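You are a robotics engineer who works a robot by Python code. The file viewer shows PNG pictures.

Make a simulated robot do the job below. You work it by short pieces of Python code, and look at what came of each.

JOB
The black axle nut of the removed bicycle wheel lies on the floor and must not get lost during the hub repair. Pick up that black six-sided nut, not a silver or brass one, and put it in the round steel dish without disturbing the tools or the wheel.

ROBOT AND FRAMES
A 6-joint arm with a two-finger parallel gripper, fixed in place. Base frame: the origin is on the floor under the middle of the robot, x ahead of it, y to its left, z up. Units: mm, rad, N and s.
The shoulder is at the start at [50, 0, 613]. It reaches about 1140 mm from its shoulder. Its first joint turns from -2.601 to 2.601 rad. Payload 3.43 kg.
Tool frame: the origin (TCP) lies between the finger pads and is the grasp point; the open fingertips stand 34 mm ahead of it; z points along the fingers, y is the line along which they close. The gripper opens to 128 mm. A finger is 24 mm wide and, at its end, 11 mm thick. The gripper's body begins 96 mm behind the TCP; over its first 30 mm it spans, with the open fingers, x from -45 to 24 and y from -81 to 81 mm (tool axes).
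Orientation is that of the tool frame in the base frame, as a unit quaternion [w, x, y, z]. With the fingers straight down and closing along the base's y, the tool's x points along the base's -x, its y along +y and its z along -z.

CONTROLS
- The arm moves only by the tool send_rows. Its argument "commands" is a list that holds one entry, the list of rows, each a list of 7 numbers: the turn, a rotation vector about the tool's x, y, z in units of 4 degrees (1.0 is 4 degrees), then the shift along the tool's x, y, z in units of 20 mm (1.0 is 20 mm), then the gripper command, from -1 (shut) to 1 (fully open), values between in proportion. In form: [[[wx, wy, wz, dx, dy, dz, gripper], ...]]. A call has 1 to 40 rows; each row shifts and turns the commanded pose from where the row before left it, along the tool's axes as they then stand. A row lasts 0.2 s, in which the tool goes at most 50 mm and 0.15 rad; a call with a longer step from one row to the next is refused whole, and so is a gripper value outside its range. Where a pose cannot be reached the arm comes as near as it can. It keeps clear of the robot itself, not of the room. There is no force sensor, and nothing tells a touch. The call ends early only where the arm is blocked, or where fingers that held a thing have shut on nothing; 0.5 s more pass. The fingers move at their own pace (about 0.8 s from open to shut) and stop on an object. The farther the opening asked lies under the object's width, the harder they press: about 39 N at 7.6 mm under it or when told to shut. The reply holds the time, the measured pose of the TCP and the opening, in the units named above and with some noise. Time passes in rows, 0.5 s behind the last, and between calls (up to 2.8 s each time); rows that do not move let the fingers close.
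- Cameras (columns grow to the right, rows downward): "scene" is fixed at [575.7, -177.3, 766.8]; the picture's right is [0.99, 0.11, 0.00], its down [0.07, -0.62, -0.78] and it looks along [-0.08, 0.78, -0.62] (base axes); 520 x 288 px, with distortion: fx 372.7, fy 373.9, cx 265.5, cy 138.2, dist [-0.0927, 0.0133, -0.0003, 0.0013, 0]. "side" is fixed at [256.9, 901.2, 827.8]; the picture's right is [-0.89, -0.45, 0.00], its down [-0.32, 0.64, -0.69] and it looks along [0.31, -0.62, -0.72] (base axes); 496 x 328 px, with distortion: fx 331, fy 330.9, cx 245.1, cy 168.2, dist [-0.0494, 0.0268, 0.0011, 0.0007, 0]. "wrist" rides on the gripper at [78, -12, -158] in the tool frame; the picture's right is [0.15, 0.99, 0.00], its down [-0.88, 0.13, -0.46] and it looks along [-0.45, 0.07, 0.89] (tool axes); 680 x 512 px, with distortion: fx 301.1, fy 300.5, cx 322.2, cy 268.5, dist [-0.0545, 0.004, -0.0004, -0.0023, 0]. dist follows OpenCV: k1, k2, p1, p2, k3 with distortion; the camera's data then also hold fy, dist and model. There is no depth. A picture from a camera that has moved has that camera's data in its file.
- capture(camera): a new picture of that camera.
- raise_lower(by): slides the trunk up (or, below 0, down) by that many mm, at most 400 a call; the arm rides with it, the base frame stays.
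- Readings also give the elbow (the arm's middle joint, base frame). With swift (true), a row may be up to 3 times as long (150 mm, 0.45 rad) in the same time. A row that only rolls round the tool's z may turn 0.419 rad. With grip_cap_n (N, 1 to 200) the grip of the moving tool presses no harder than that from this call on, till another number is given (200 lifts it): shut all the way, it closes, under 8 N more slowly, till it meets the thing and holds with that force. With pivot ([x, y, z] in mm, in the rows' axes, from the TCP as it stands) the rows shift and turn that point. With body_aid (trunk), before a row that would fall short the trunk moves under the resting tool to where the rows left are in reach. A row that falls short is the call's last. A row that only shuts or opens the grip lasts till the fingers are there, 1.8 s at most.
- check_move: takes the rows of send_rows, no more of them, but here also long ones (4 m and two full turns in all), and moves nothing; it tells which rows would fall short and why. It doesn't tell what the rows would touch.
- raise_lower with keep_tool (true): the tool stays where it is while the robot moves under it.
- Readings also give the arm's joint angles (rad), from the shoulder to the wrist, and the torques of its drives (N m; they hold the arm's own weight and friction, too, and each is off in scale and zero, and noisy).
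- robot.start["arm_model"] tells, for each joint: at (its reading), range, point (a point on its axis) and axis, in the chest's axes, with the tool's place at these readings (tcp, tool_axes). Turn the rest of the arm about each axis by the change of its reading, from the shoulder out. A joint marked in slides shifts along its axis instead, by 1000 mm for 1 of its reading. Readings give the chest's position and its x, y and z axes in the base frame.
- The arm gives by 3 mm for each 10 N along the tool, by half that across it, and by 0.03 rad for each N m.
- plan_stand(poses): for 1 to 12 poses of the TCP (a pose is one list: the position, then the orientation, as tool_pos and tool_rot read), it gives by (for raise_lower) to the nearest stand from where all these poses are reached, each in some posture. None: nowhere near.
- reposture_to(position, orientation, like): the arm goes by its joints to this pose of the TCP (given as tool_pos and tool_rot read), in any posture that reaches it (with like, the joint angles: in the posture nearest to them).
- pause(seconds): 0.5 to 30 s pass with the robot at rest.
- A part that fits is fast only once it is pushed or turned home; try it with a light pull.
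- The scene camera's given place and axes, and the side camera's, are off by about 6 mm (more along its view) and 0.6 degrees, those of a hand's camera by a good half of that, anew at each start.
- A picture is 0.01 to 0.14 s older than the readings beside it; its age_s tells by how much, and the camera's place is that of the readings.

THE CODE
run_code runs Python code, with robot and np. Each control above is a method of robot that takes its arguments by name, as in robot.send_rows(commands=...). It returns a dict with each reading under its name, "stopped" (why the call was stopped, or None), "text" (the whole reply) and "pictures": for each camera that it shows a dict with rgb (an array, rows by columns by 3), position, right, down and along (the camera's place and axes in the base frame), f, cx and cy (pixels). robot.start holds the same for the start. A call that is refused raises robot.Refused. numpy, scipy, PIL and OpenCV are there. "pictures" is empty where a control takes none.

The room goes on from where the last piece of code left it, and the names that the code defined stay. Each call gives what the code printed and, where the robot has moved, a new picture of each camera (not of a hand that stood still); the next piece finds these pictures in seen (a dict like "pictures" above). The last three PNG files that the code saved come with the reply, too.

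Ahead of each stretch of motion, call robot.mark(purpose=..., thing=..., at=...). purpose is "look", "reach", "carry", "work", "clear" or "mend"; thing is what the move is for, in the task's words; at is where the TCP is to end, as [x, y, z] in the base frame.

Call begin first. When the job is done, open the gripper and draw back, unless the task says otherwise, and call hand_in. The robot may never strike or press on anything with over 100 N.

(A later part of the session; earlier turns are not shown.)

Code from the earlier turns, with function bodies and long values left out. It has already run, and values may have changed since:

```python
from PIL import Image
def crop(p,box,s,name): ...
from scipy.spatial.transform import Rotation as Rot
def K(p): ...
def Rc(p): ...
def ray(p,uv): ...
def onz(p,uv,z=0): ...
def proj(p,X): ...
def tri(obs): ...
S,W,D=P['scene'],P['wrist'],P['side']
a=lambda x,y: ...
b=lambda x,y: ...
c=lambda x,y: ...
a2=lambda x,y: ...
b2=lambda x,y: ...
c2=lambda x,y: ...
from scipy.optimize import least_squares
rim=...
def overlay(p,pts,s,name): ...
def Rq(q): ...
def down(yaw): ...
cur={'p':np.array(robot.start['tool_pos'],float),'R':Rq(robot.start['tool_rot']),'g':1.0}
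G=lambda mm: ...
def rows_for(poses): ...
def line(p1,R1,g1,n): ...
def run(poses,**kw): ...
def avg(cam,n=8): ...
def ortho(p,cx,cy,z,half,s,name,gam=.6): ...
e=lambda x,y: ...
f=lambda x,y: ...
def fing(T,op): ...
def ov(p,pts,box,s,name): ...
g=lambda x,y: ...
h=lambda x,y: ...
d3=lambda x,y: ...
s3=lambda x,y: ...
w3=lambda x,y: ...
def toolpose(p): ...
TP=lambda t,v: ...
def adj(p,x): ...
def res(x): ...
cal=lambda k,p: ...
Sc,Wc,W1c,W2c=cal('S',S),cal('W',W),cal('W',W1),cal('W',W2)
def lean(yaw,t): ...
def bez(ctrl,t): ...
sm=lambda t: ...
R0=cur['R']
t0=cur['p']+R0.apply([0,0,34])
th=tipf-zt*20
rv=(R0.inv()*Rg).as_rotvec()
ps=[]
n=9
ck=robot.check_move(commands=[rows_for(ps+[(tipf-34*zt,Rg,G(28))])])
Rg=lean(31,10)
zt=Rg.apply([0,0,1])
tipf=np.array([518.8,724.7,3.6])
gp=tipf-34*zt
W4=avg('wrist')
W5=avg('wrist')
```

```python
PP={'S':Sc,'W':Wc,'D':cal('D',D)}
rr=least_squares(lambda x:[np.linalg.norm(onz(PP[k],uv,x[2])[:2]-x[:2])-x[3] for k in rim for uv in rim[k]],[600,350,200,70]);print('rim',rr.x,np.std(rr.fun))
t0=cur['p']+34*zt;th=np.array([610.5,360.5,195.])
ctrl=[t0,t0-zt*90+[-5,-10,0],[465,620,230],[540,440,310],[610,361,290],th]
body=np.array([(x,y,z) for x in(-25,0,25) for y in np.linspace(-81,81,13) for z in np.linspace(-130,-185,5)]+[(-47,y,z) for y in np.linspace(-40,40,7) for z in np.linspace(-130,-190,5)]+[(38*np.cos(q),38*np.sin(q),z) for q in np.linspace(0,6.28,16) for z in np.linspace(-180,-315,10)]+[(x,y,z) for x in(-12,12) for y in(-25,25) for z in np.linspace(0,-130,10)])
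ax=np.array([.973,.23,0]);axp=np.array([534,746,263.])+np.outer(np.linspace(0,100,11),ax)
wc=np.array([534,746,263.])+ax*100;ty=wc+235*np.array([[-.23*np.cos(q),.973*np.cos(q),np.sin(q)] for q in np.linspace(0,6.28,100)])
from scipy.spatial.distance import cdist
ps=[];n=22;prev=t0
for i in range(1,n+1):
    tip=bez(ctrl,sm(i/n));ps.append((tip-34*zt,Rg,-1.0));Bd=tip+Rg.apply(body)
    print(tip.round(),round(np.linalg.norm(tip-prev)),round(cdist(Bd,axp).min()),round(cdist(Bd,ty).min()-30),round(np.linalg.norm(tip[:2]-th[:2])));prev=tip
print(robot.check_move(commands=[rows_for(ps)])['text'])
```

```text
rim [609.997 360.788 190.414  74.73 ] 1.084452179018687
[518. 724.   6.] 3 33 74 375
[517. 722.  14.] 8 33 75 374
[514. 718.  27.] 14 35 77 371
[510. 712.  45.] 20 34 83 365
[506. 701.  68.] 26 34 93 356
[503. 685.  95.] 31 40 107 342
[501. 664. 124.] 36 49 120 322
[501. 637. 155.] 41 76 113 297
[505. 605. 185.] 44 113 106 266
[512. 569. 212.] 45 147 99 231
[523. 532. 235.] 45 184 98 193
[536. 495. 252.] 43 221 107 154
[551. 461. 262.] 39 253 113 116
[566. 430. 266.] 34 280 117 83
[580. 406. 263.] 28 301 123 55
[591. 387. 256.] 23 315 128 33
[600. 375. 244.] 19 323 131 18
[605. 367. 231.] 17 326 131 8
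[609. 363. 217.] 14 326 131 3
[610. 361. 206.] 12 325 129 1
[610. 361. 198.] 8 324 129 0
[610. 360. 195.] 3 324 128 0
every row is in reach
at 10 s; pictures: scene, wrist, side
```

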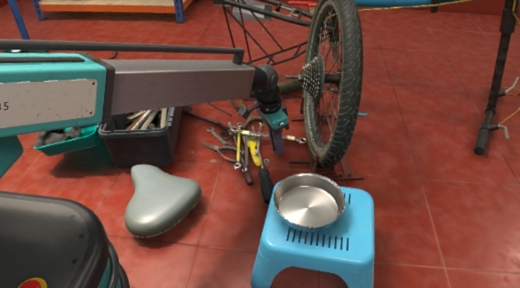

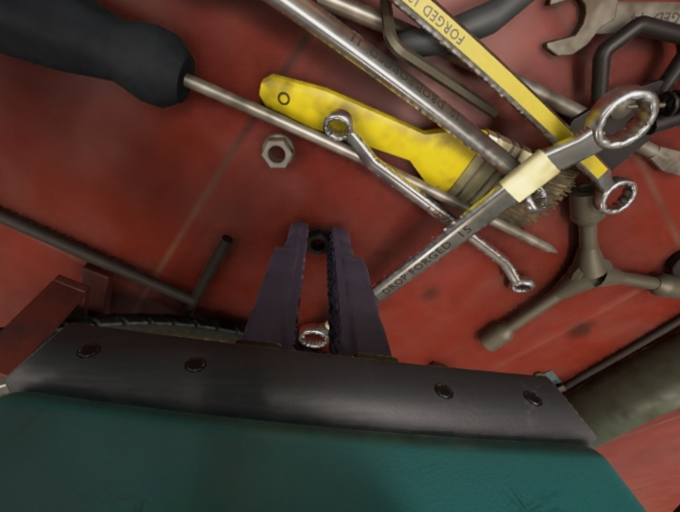

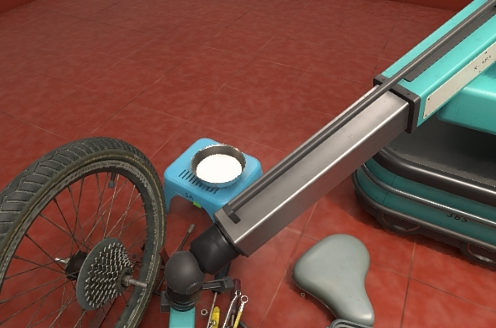

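```python
robot.mark(purpose='carry',thing='black axle nut',at=[float(v) for v in ps[-1][0]])
r=run(ps)
W6=avg('wrist');S6=avg('scene');D6=avg('side');print(toolpose(W6)[0],cur['p'])
crop(W6,(170,110,470,380),4,'a.png')
crop(S6,(260,150,360,240),10,'b.png')
crop(D6,(170,120,270,210),10,'c.png')
```

```text
t: 14.9
tool_pos: [603.8, 359.2, 227.3]
tool_rot: [0.082, -0.268, 0.96, 0.022]
opening: 14.3
joint angles: [-0.576, 1.342, 0.0, 0.115, -0.007, -1.171, 0.035]
joint torques: [0.06, 17.94, -0.57, -6.05, -0.33, 0.28, 0.05]
elbow: [485.7, 283.5, 490.6]
joints allow a turn about the tool's z of: [2.967, -2.967]
trunk travel left (down, up): [-88.0, 622.0]
chest position: [0.4, 0.1, 613.3]
chest axes: [[1.0, 0.0, 0.0001], [0.0, 1.0, -0.0001], [-0.0001, 0.0001, 1.0]]
[605.659 357.412 227.111] [605.439 357.459 228.483]
at 15 s; pictures: scene, wrist, side, a.png, b.png, c.png
```

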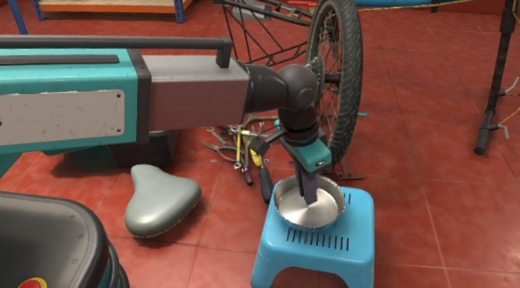

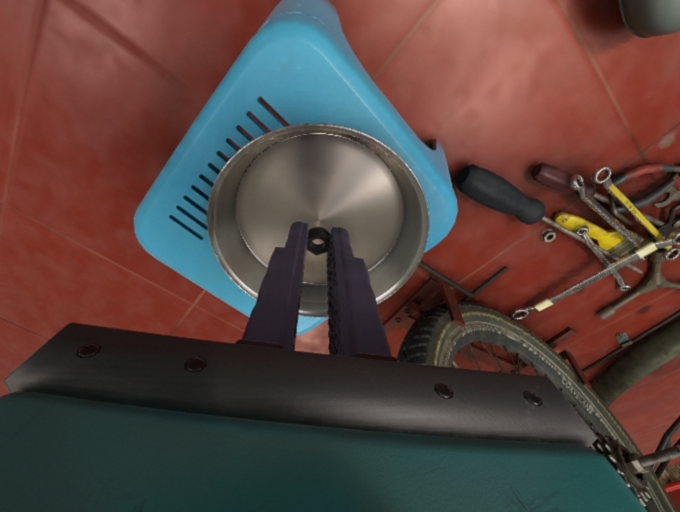

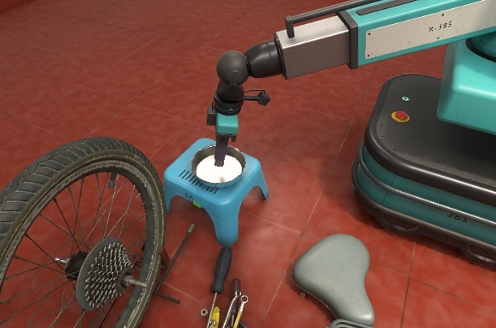

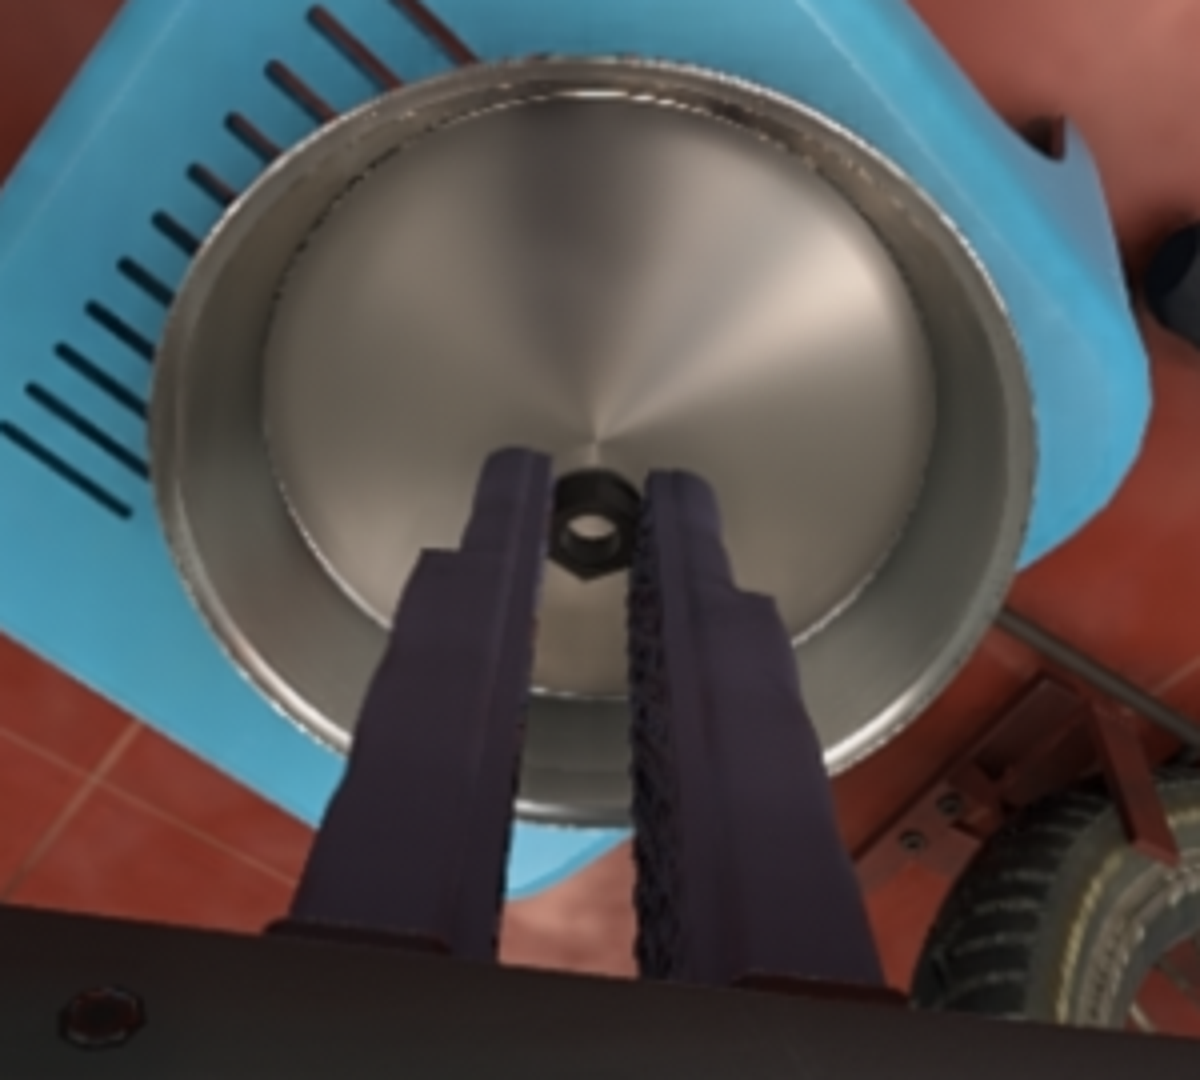

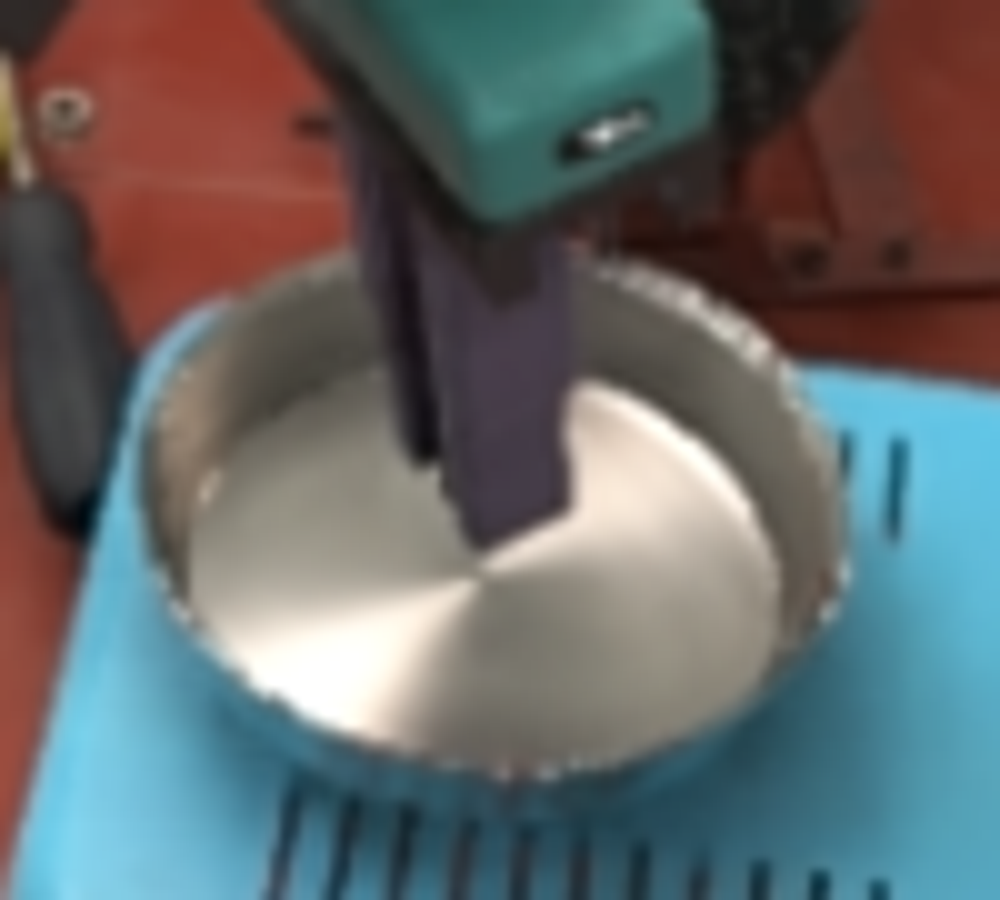

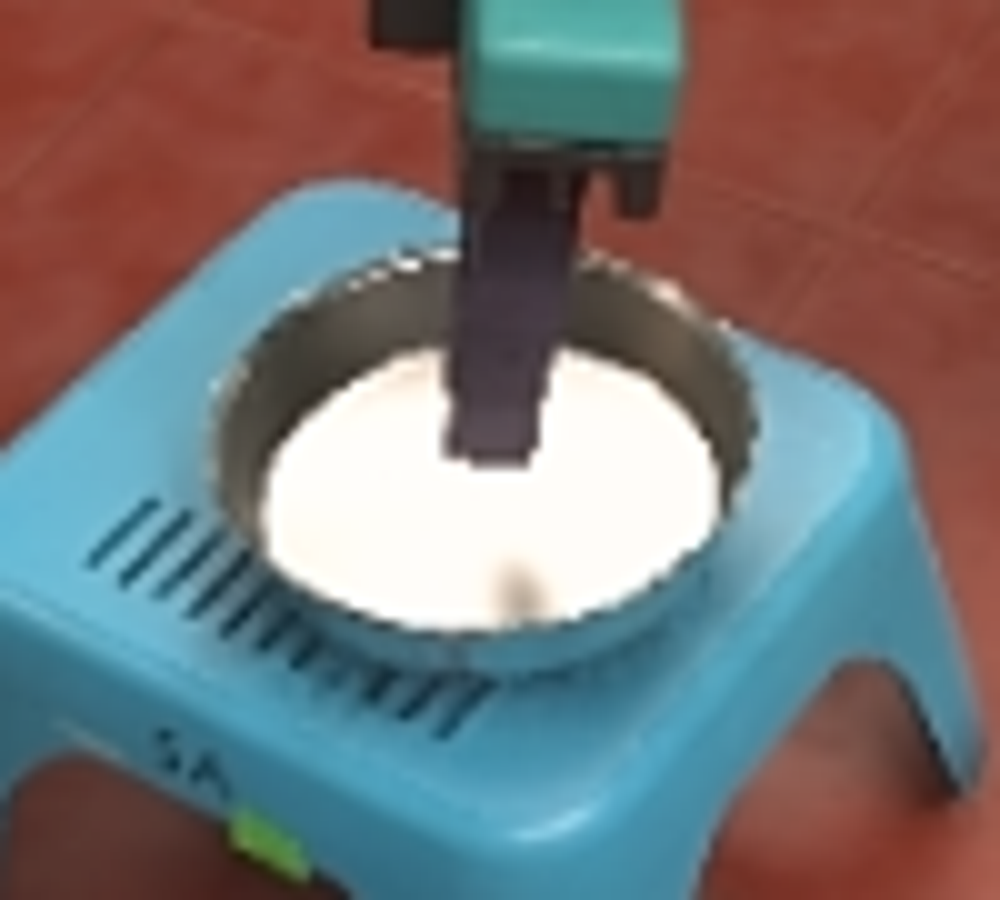

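```python
w6=lambda x,y:(170+x/4-.5,110+y/4-.5); s6=lambda x,y:(260+x/10-.5,150+y/10-.5)
W6c=cal('W',W6)
print(tri([(Sc,s6(481,573)),(Wc,b2(381,565)),(W6c,w6(597,440))]))
print(tri([(Sc,s6(481,573)),(W6c,w6(597,440))]))
print('slot',tri([(Sc,a2(430,1001)),(W6c,w6(2,427)),(Wc,b2(132,694))]),tri([(Sc,a2(432,954)),(W6c,w6(130,516)),(Wc,b2(198,706))]))
print('finger corner px',proj(Sc,TP(toolpose(W6),(11,-18.5,33.5))),s6(478,550))
fl=[(W6c,w6(*q)) for q in[(263,390),(590,94),(936,400),(580,697),(330,580),(850,600),(350,185),(800,158)]]+[(Sc,s6(*q)) for q in[(188,570),(780,590),(590,378),(330,381),(720,452)]]+[(Wc,b2(*q)) for q in[(205,530),(370,707),(558,590),(260,665),(510,668)]]
rr=least_squares(lambda x:[np.linalg.norm(onz(p,uv,x[2])[:2]-x[:2])-x[3] for p,uv in fl],[600,350,160,65]);print('bottom',rr.x,np.std(rr.fun))
```

```text
(array([610.24 , 360.421, 164.043]), [array([ 0.4, -0.1]), array([-0.4, -0.6]), array([0.6, 0.4])])
(array([609.51 , 359.304, 165.095]), [array([ 0.1, -0.1]), array([ 0. , -0.4])])
slot (array([690.06 , 268.125, 151.694]), [array([ 0.3, -0.2]), array([ 0.6, -0.9]), array([-0.2,  0.1])]) (array([691.637, 295.828, 152.988]), [array([-0.1, -0.4]), array([-2.1, -2.4]), array([1. , 0.5])])
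finger corner px [[309.09  205.433]] (307.3, 204.5)
bottom [610.356 360.467 165.079  62.989] 0.7731530000596194
at 15 s; pictures: none, as the robot has not moved
```

```python
pp=np.array([cur['p'][0],cur['p'][1],202.5])
robot.mark(purpose='carry',thing='black axle nut',at=[float(v) for v in pp])
r=run(line(pp,Rg,-1.0,5))
W7=avg('wrist');S7=avg('scene');D7=avg('side');print(toolpose(W7)[0],cur['p'])
crop(W7,(240,170,400,320),7,'a.png')
crop(S7,(260,150,360,240),10,'b.png')
crop(D7,(170,120,270,210),10,'c.png')
```

```text
t: 16.4
tool_pos: [605.3, 358.0, 201.4]
tool_rot: [0.082, -0.268, 0.96, 0.023]
opening: 14.3
joint angles: [-0.574, 1.304, 0.0, 0.122, -0.007, -1.133, 0.035]
joint torques: [-0.44, 18.59, -0.39, -8.44, -0.39, 0.15, 0.12]
elbow: [488.1, 283.8, 469.9]
joints allow a turn about the tool's z of: [2.967, -2.967]
trunk travel left (down, up): [-88.0, 622.0]
chest position: [0.3, 0.1, 613.3]
chest axes: [[1.0, 0.0, 0.0001], [0.0, 1.0, -0.0001], [-0.0001, 0.0001, 1.0]]
[606.066 356.942 201.546] [605.439 357.459 202.5  ]
at 16 s; pictures: scene, wrist, side, a.png, b.png, c.png
```

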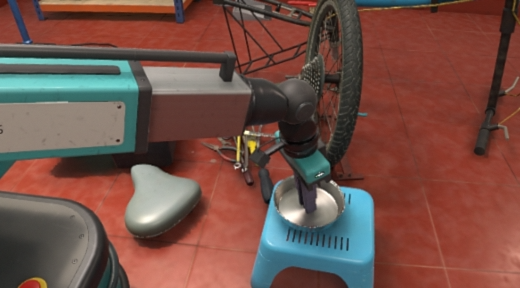

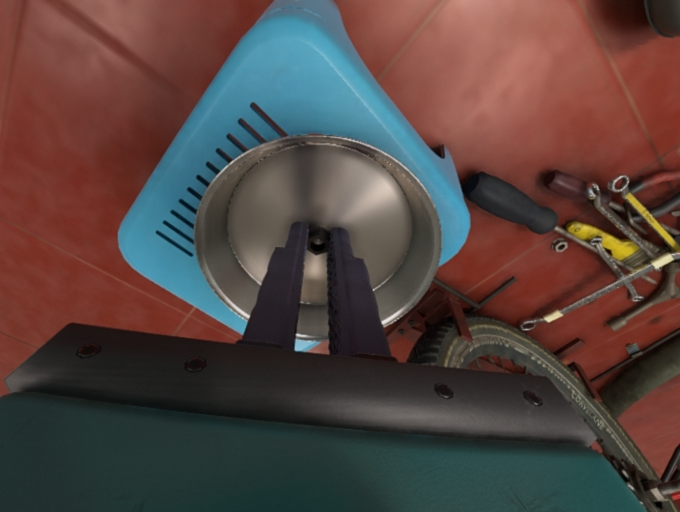

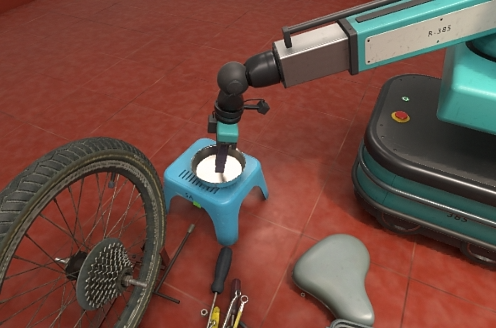

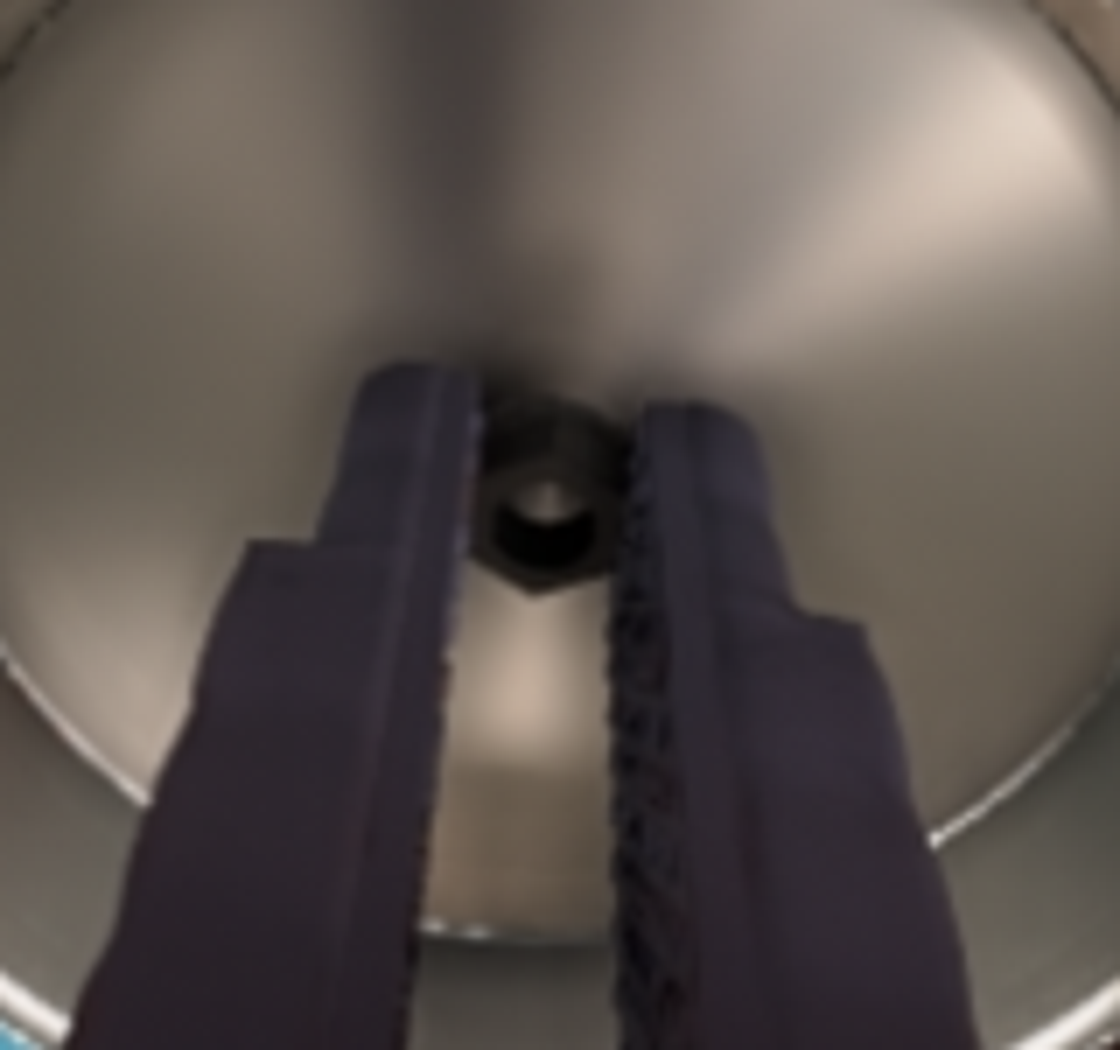

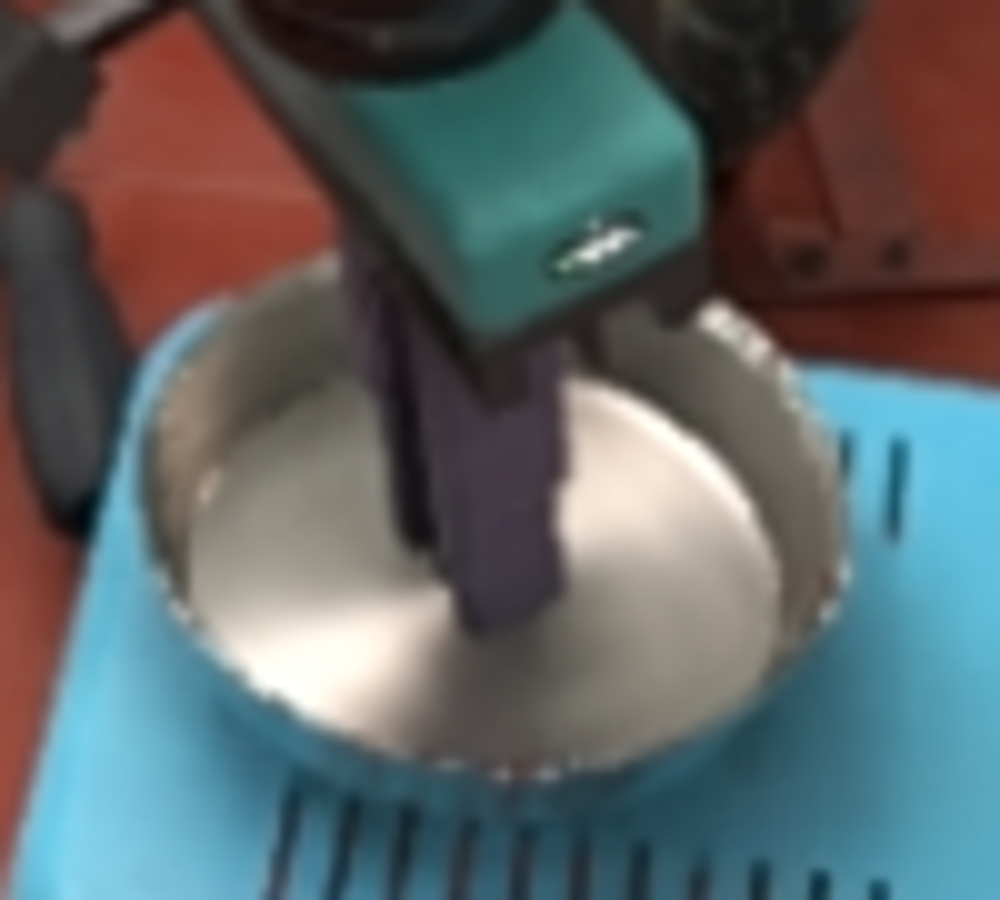

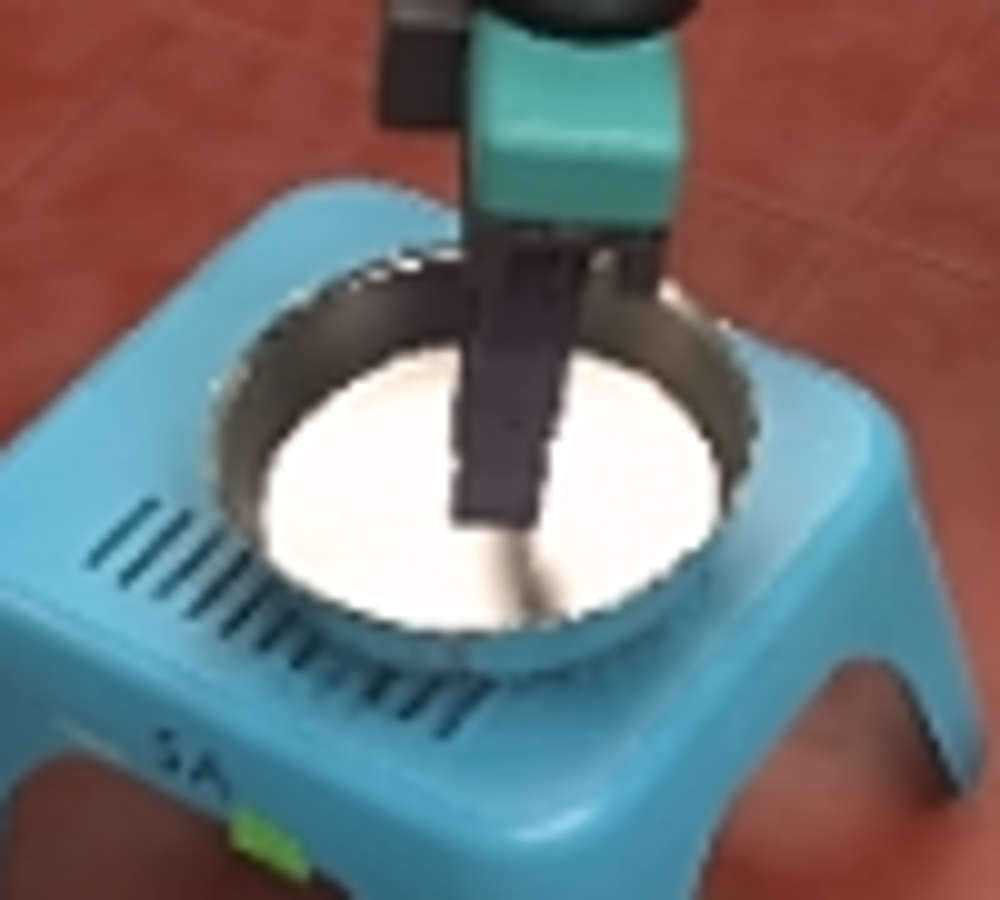

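```python
end=cur['p']-zt*150
robot.mark(purpose='clear',thing='black axle nut',at=[float(v) for v in end])
first=(cur['p'],cur['R'],G(45))
up=line(end,Rg,G(45),8)
up=[(p,R,G(45) if i<4 else 1.0) for i,(p,R,_) in enumerate(up)]
r=run([first]+up)
W8=avg('wrist');S8=avg('scene');D8=avg('side')
crop(W8,(220,110,420,290),5,'a.png')
Image.fromarray(np.vstack([S['rgb'],S8['rgb']])).resize((1040,1152),Image.BICUBIC).save('b.png')
Image.fromarray(np.vstack([D['rgb'][120:,:400],D8['rgb'][120:,:400]])).resize((1200,1248),Image.BICUBIC).save('c.png')
```

```text
t: 19.1
tool_pos: [581.7, 344.5, 349.5]
tool_rot: [0.085, -0.266, 0.96, 0.022]
opening: 128.0
joint angles: [-0.578, 1.534, 0.0, 0.072, -0.007, -1.358, 0.035]
joint torques: [-0.58, 16.74, -0.29, -1.21, -0.39, 0.28, 0.11]
elbow: [460.1, 268.0, 594.3]
joints allow a turn about the tool's z of: [2.967, -2.967]
trunk travel left (down, up): [-88.0, 622.0]
chest position: [0.3, 0.1, 613.3]
chest axes: [[1.0, 0.0, 0.0001], [0.0, 1.0, 0.0], [-0.0001, 0.0, 1.0]]
at 19 s; pictures: scene, wrist, side, a.png, b.png, c.png
```

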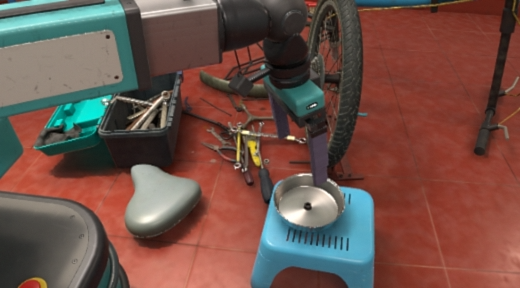

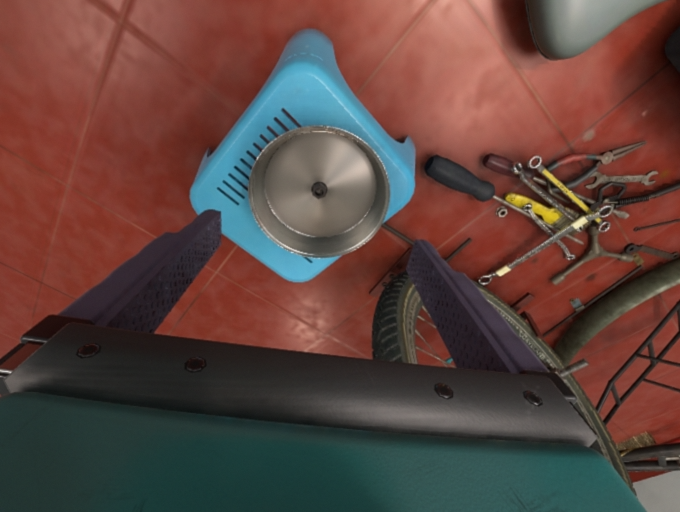

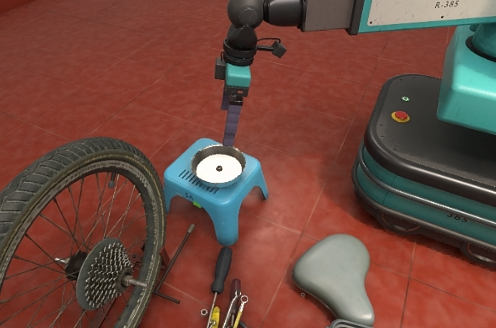

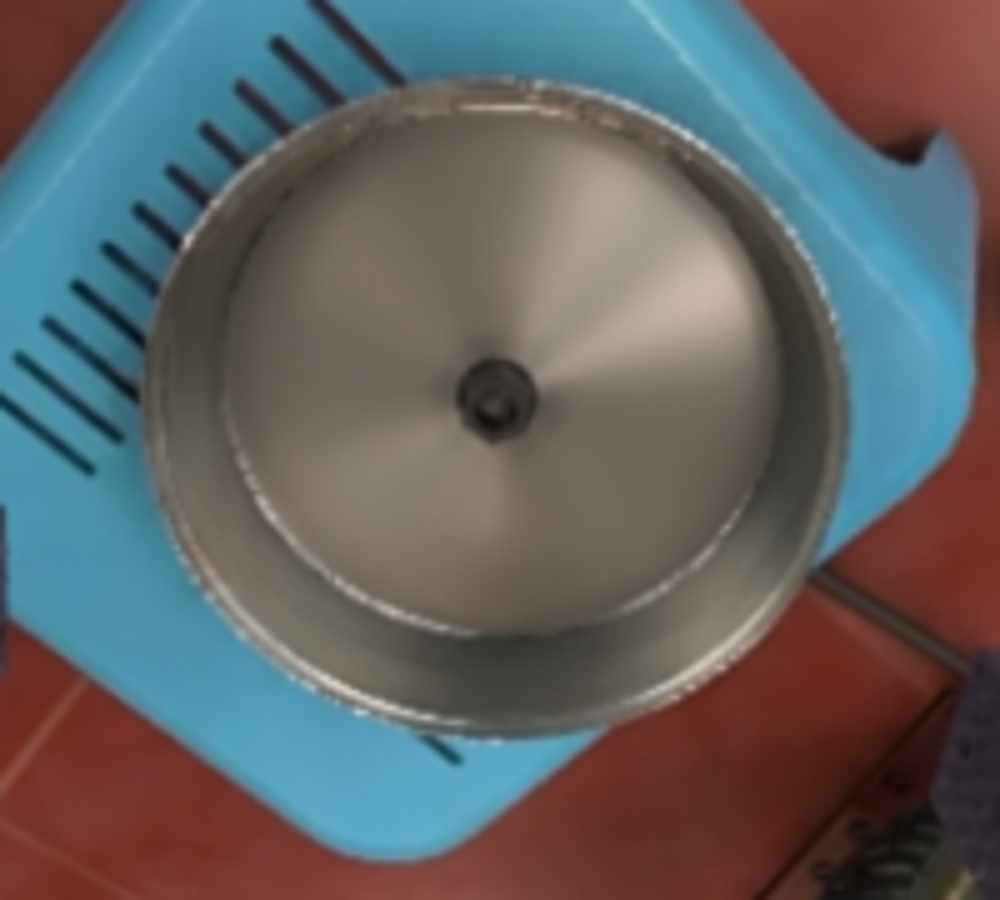

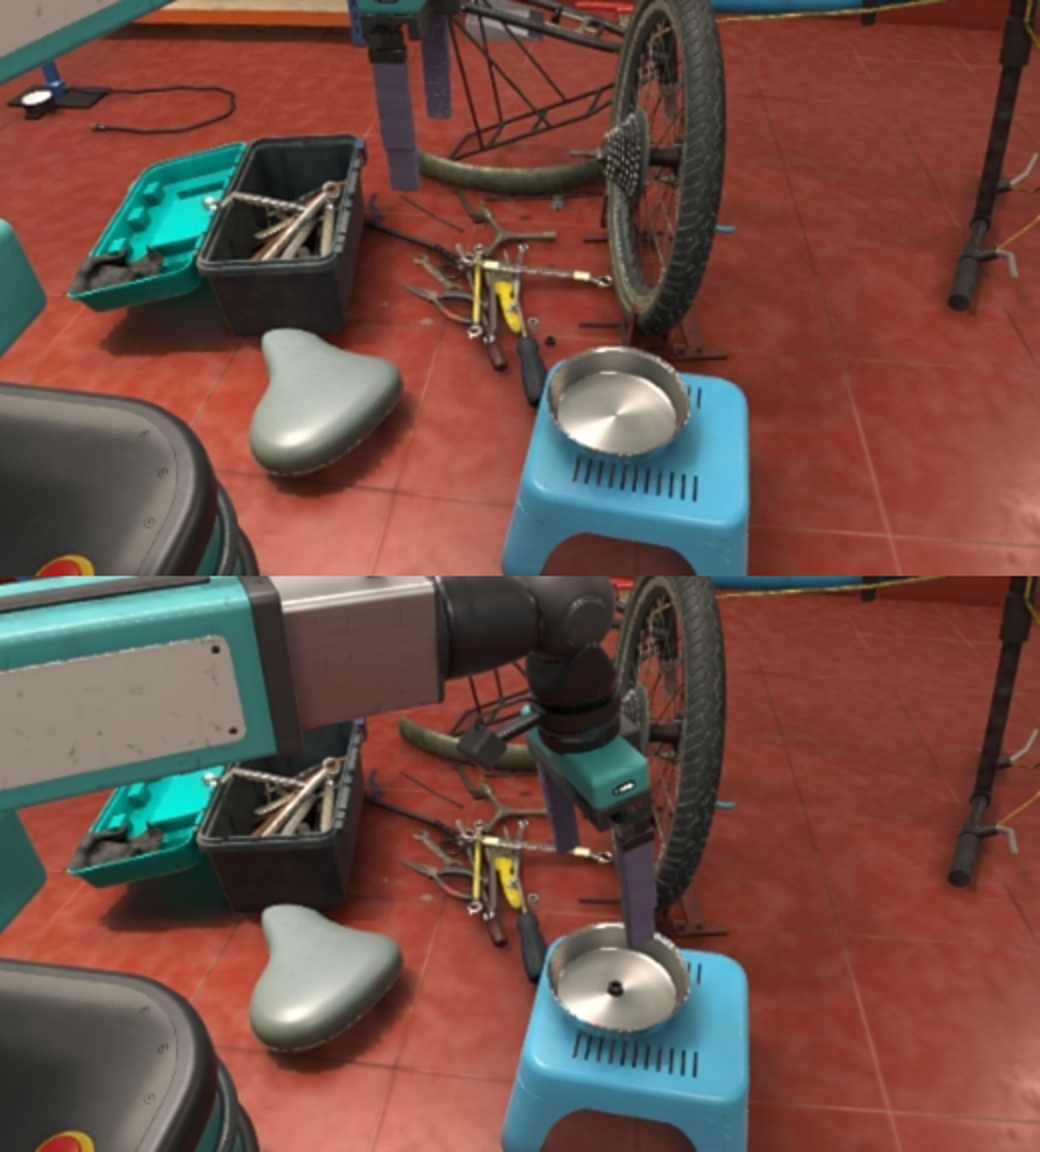

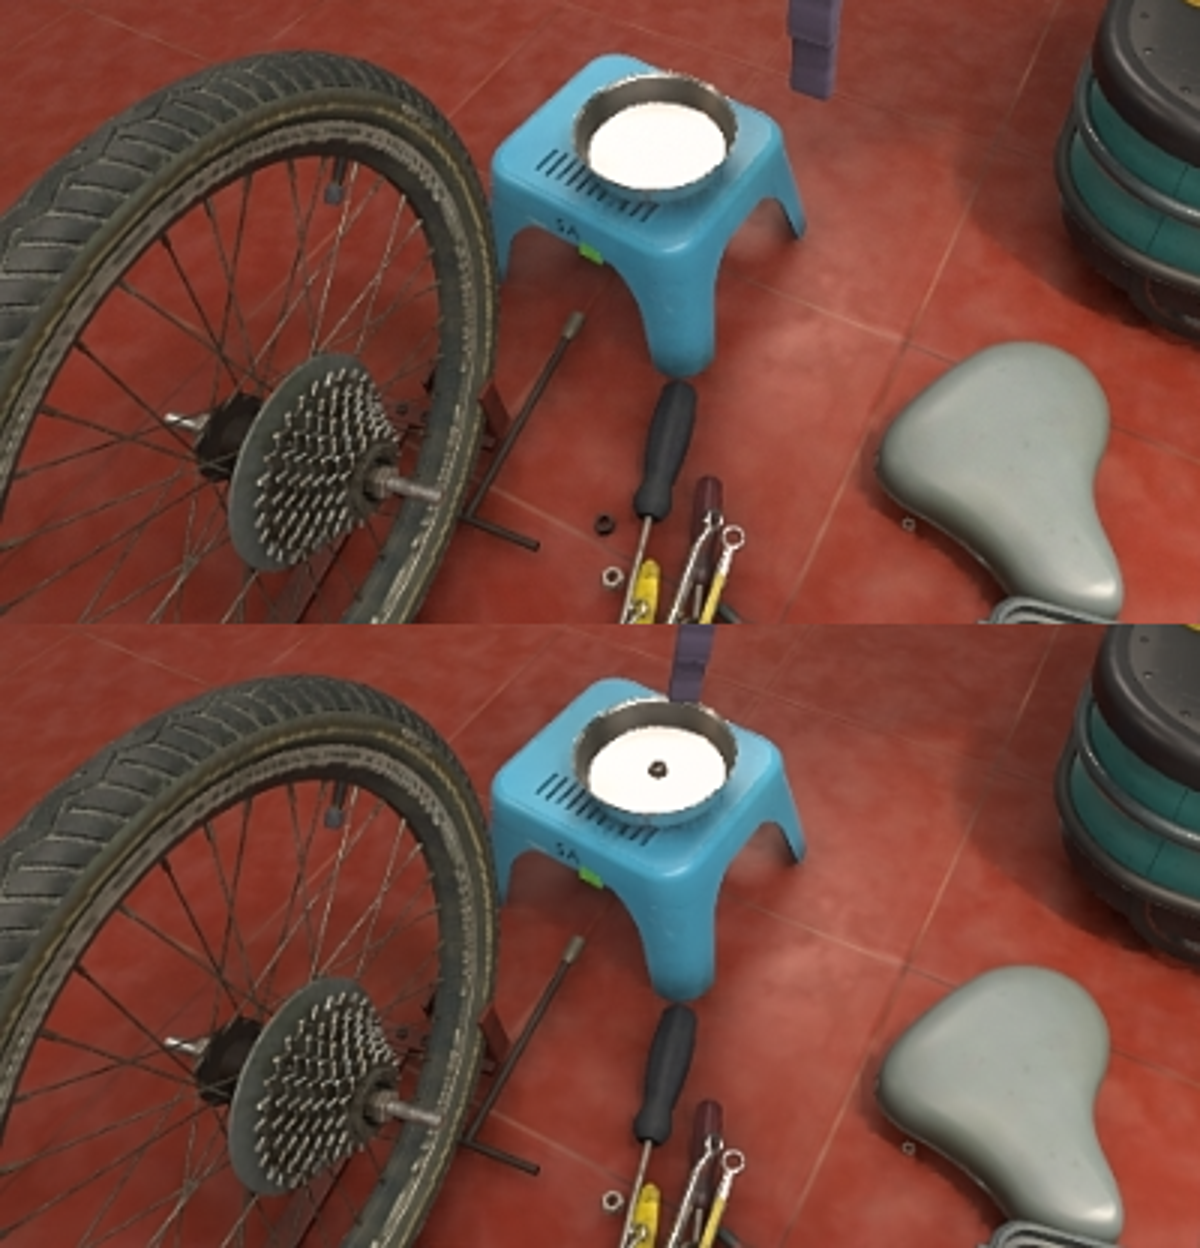

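Request:
hand_in()

```text
Handed in.
```

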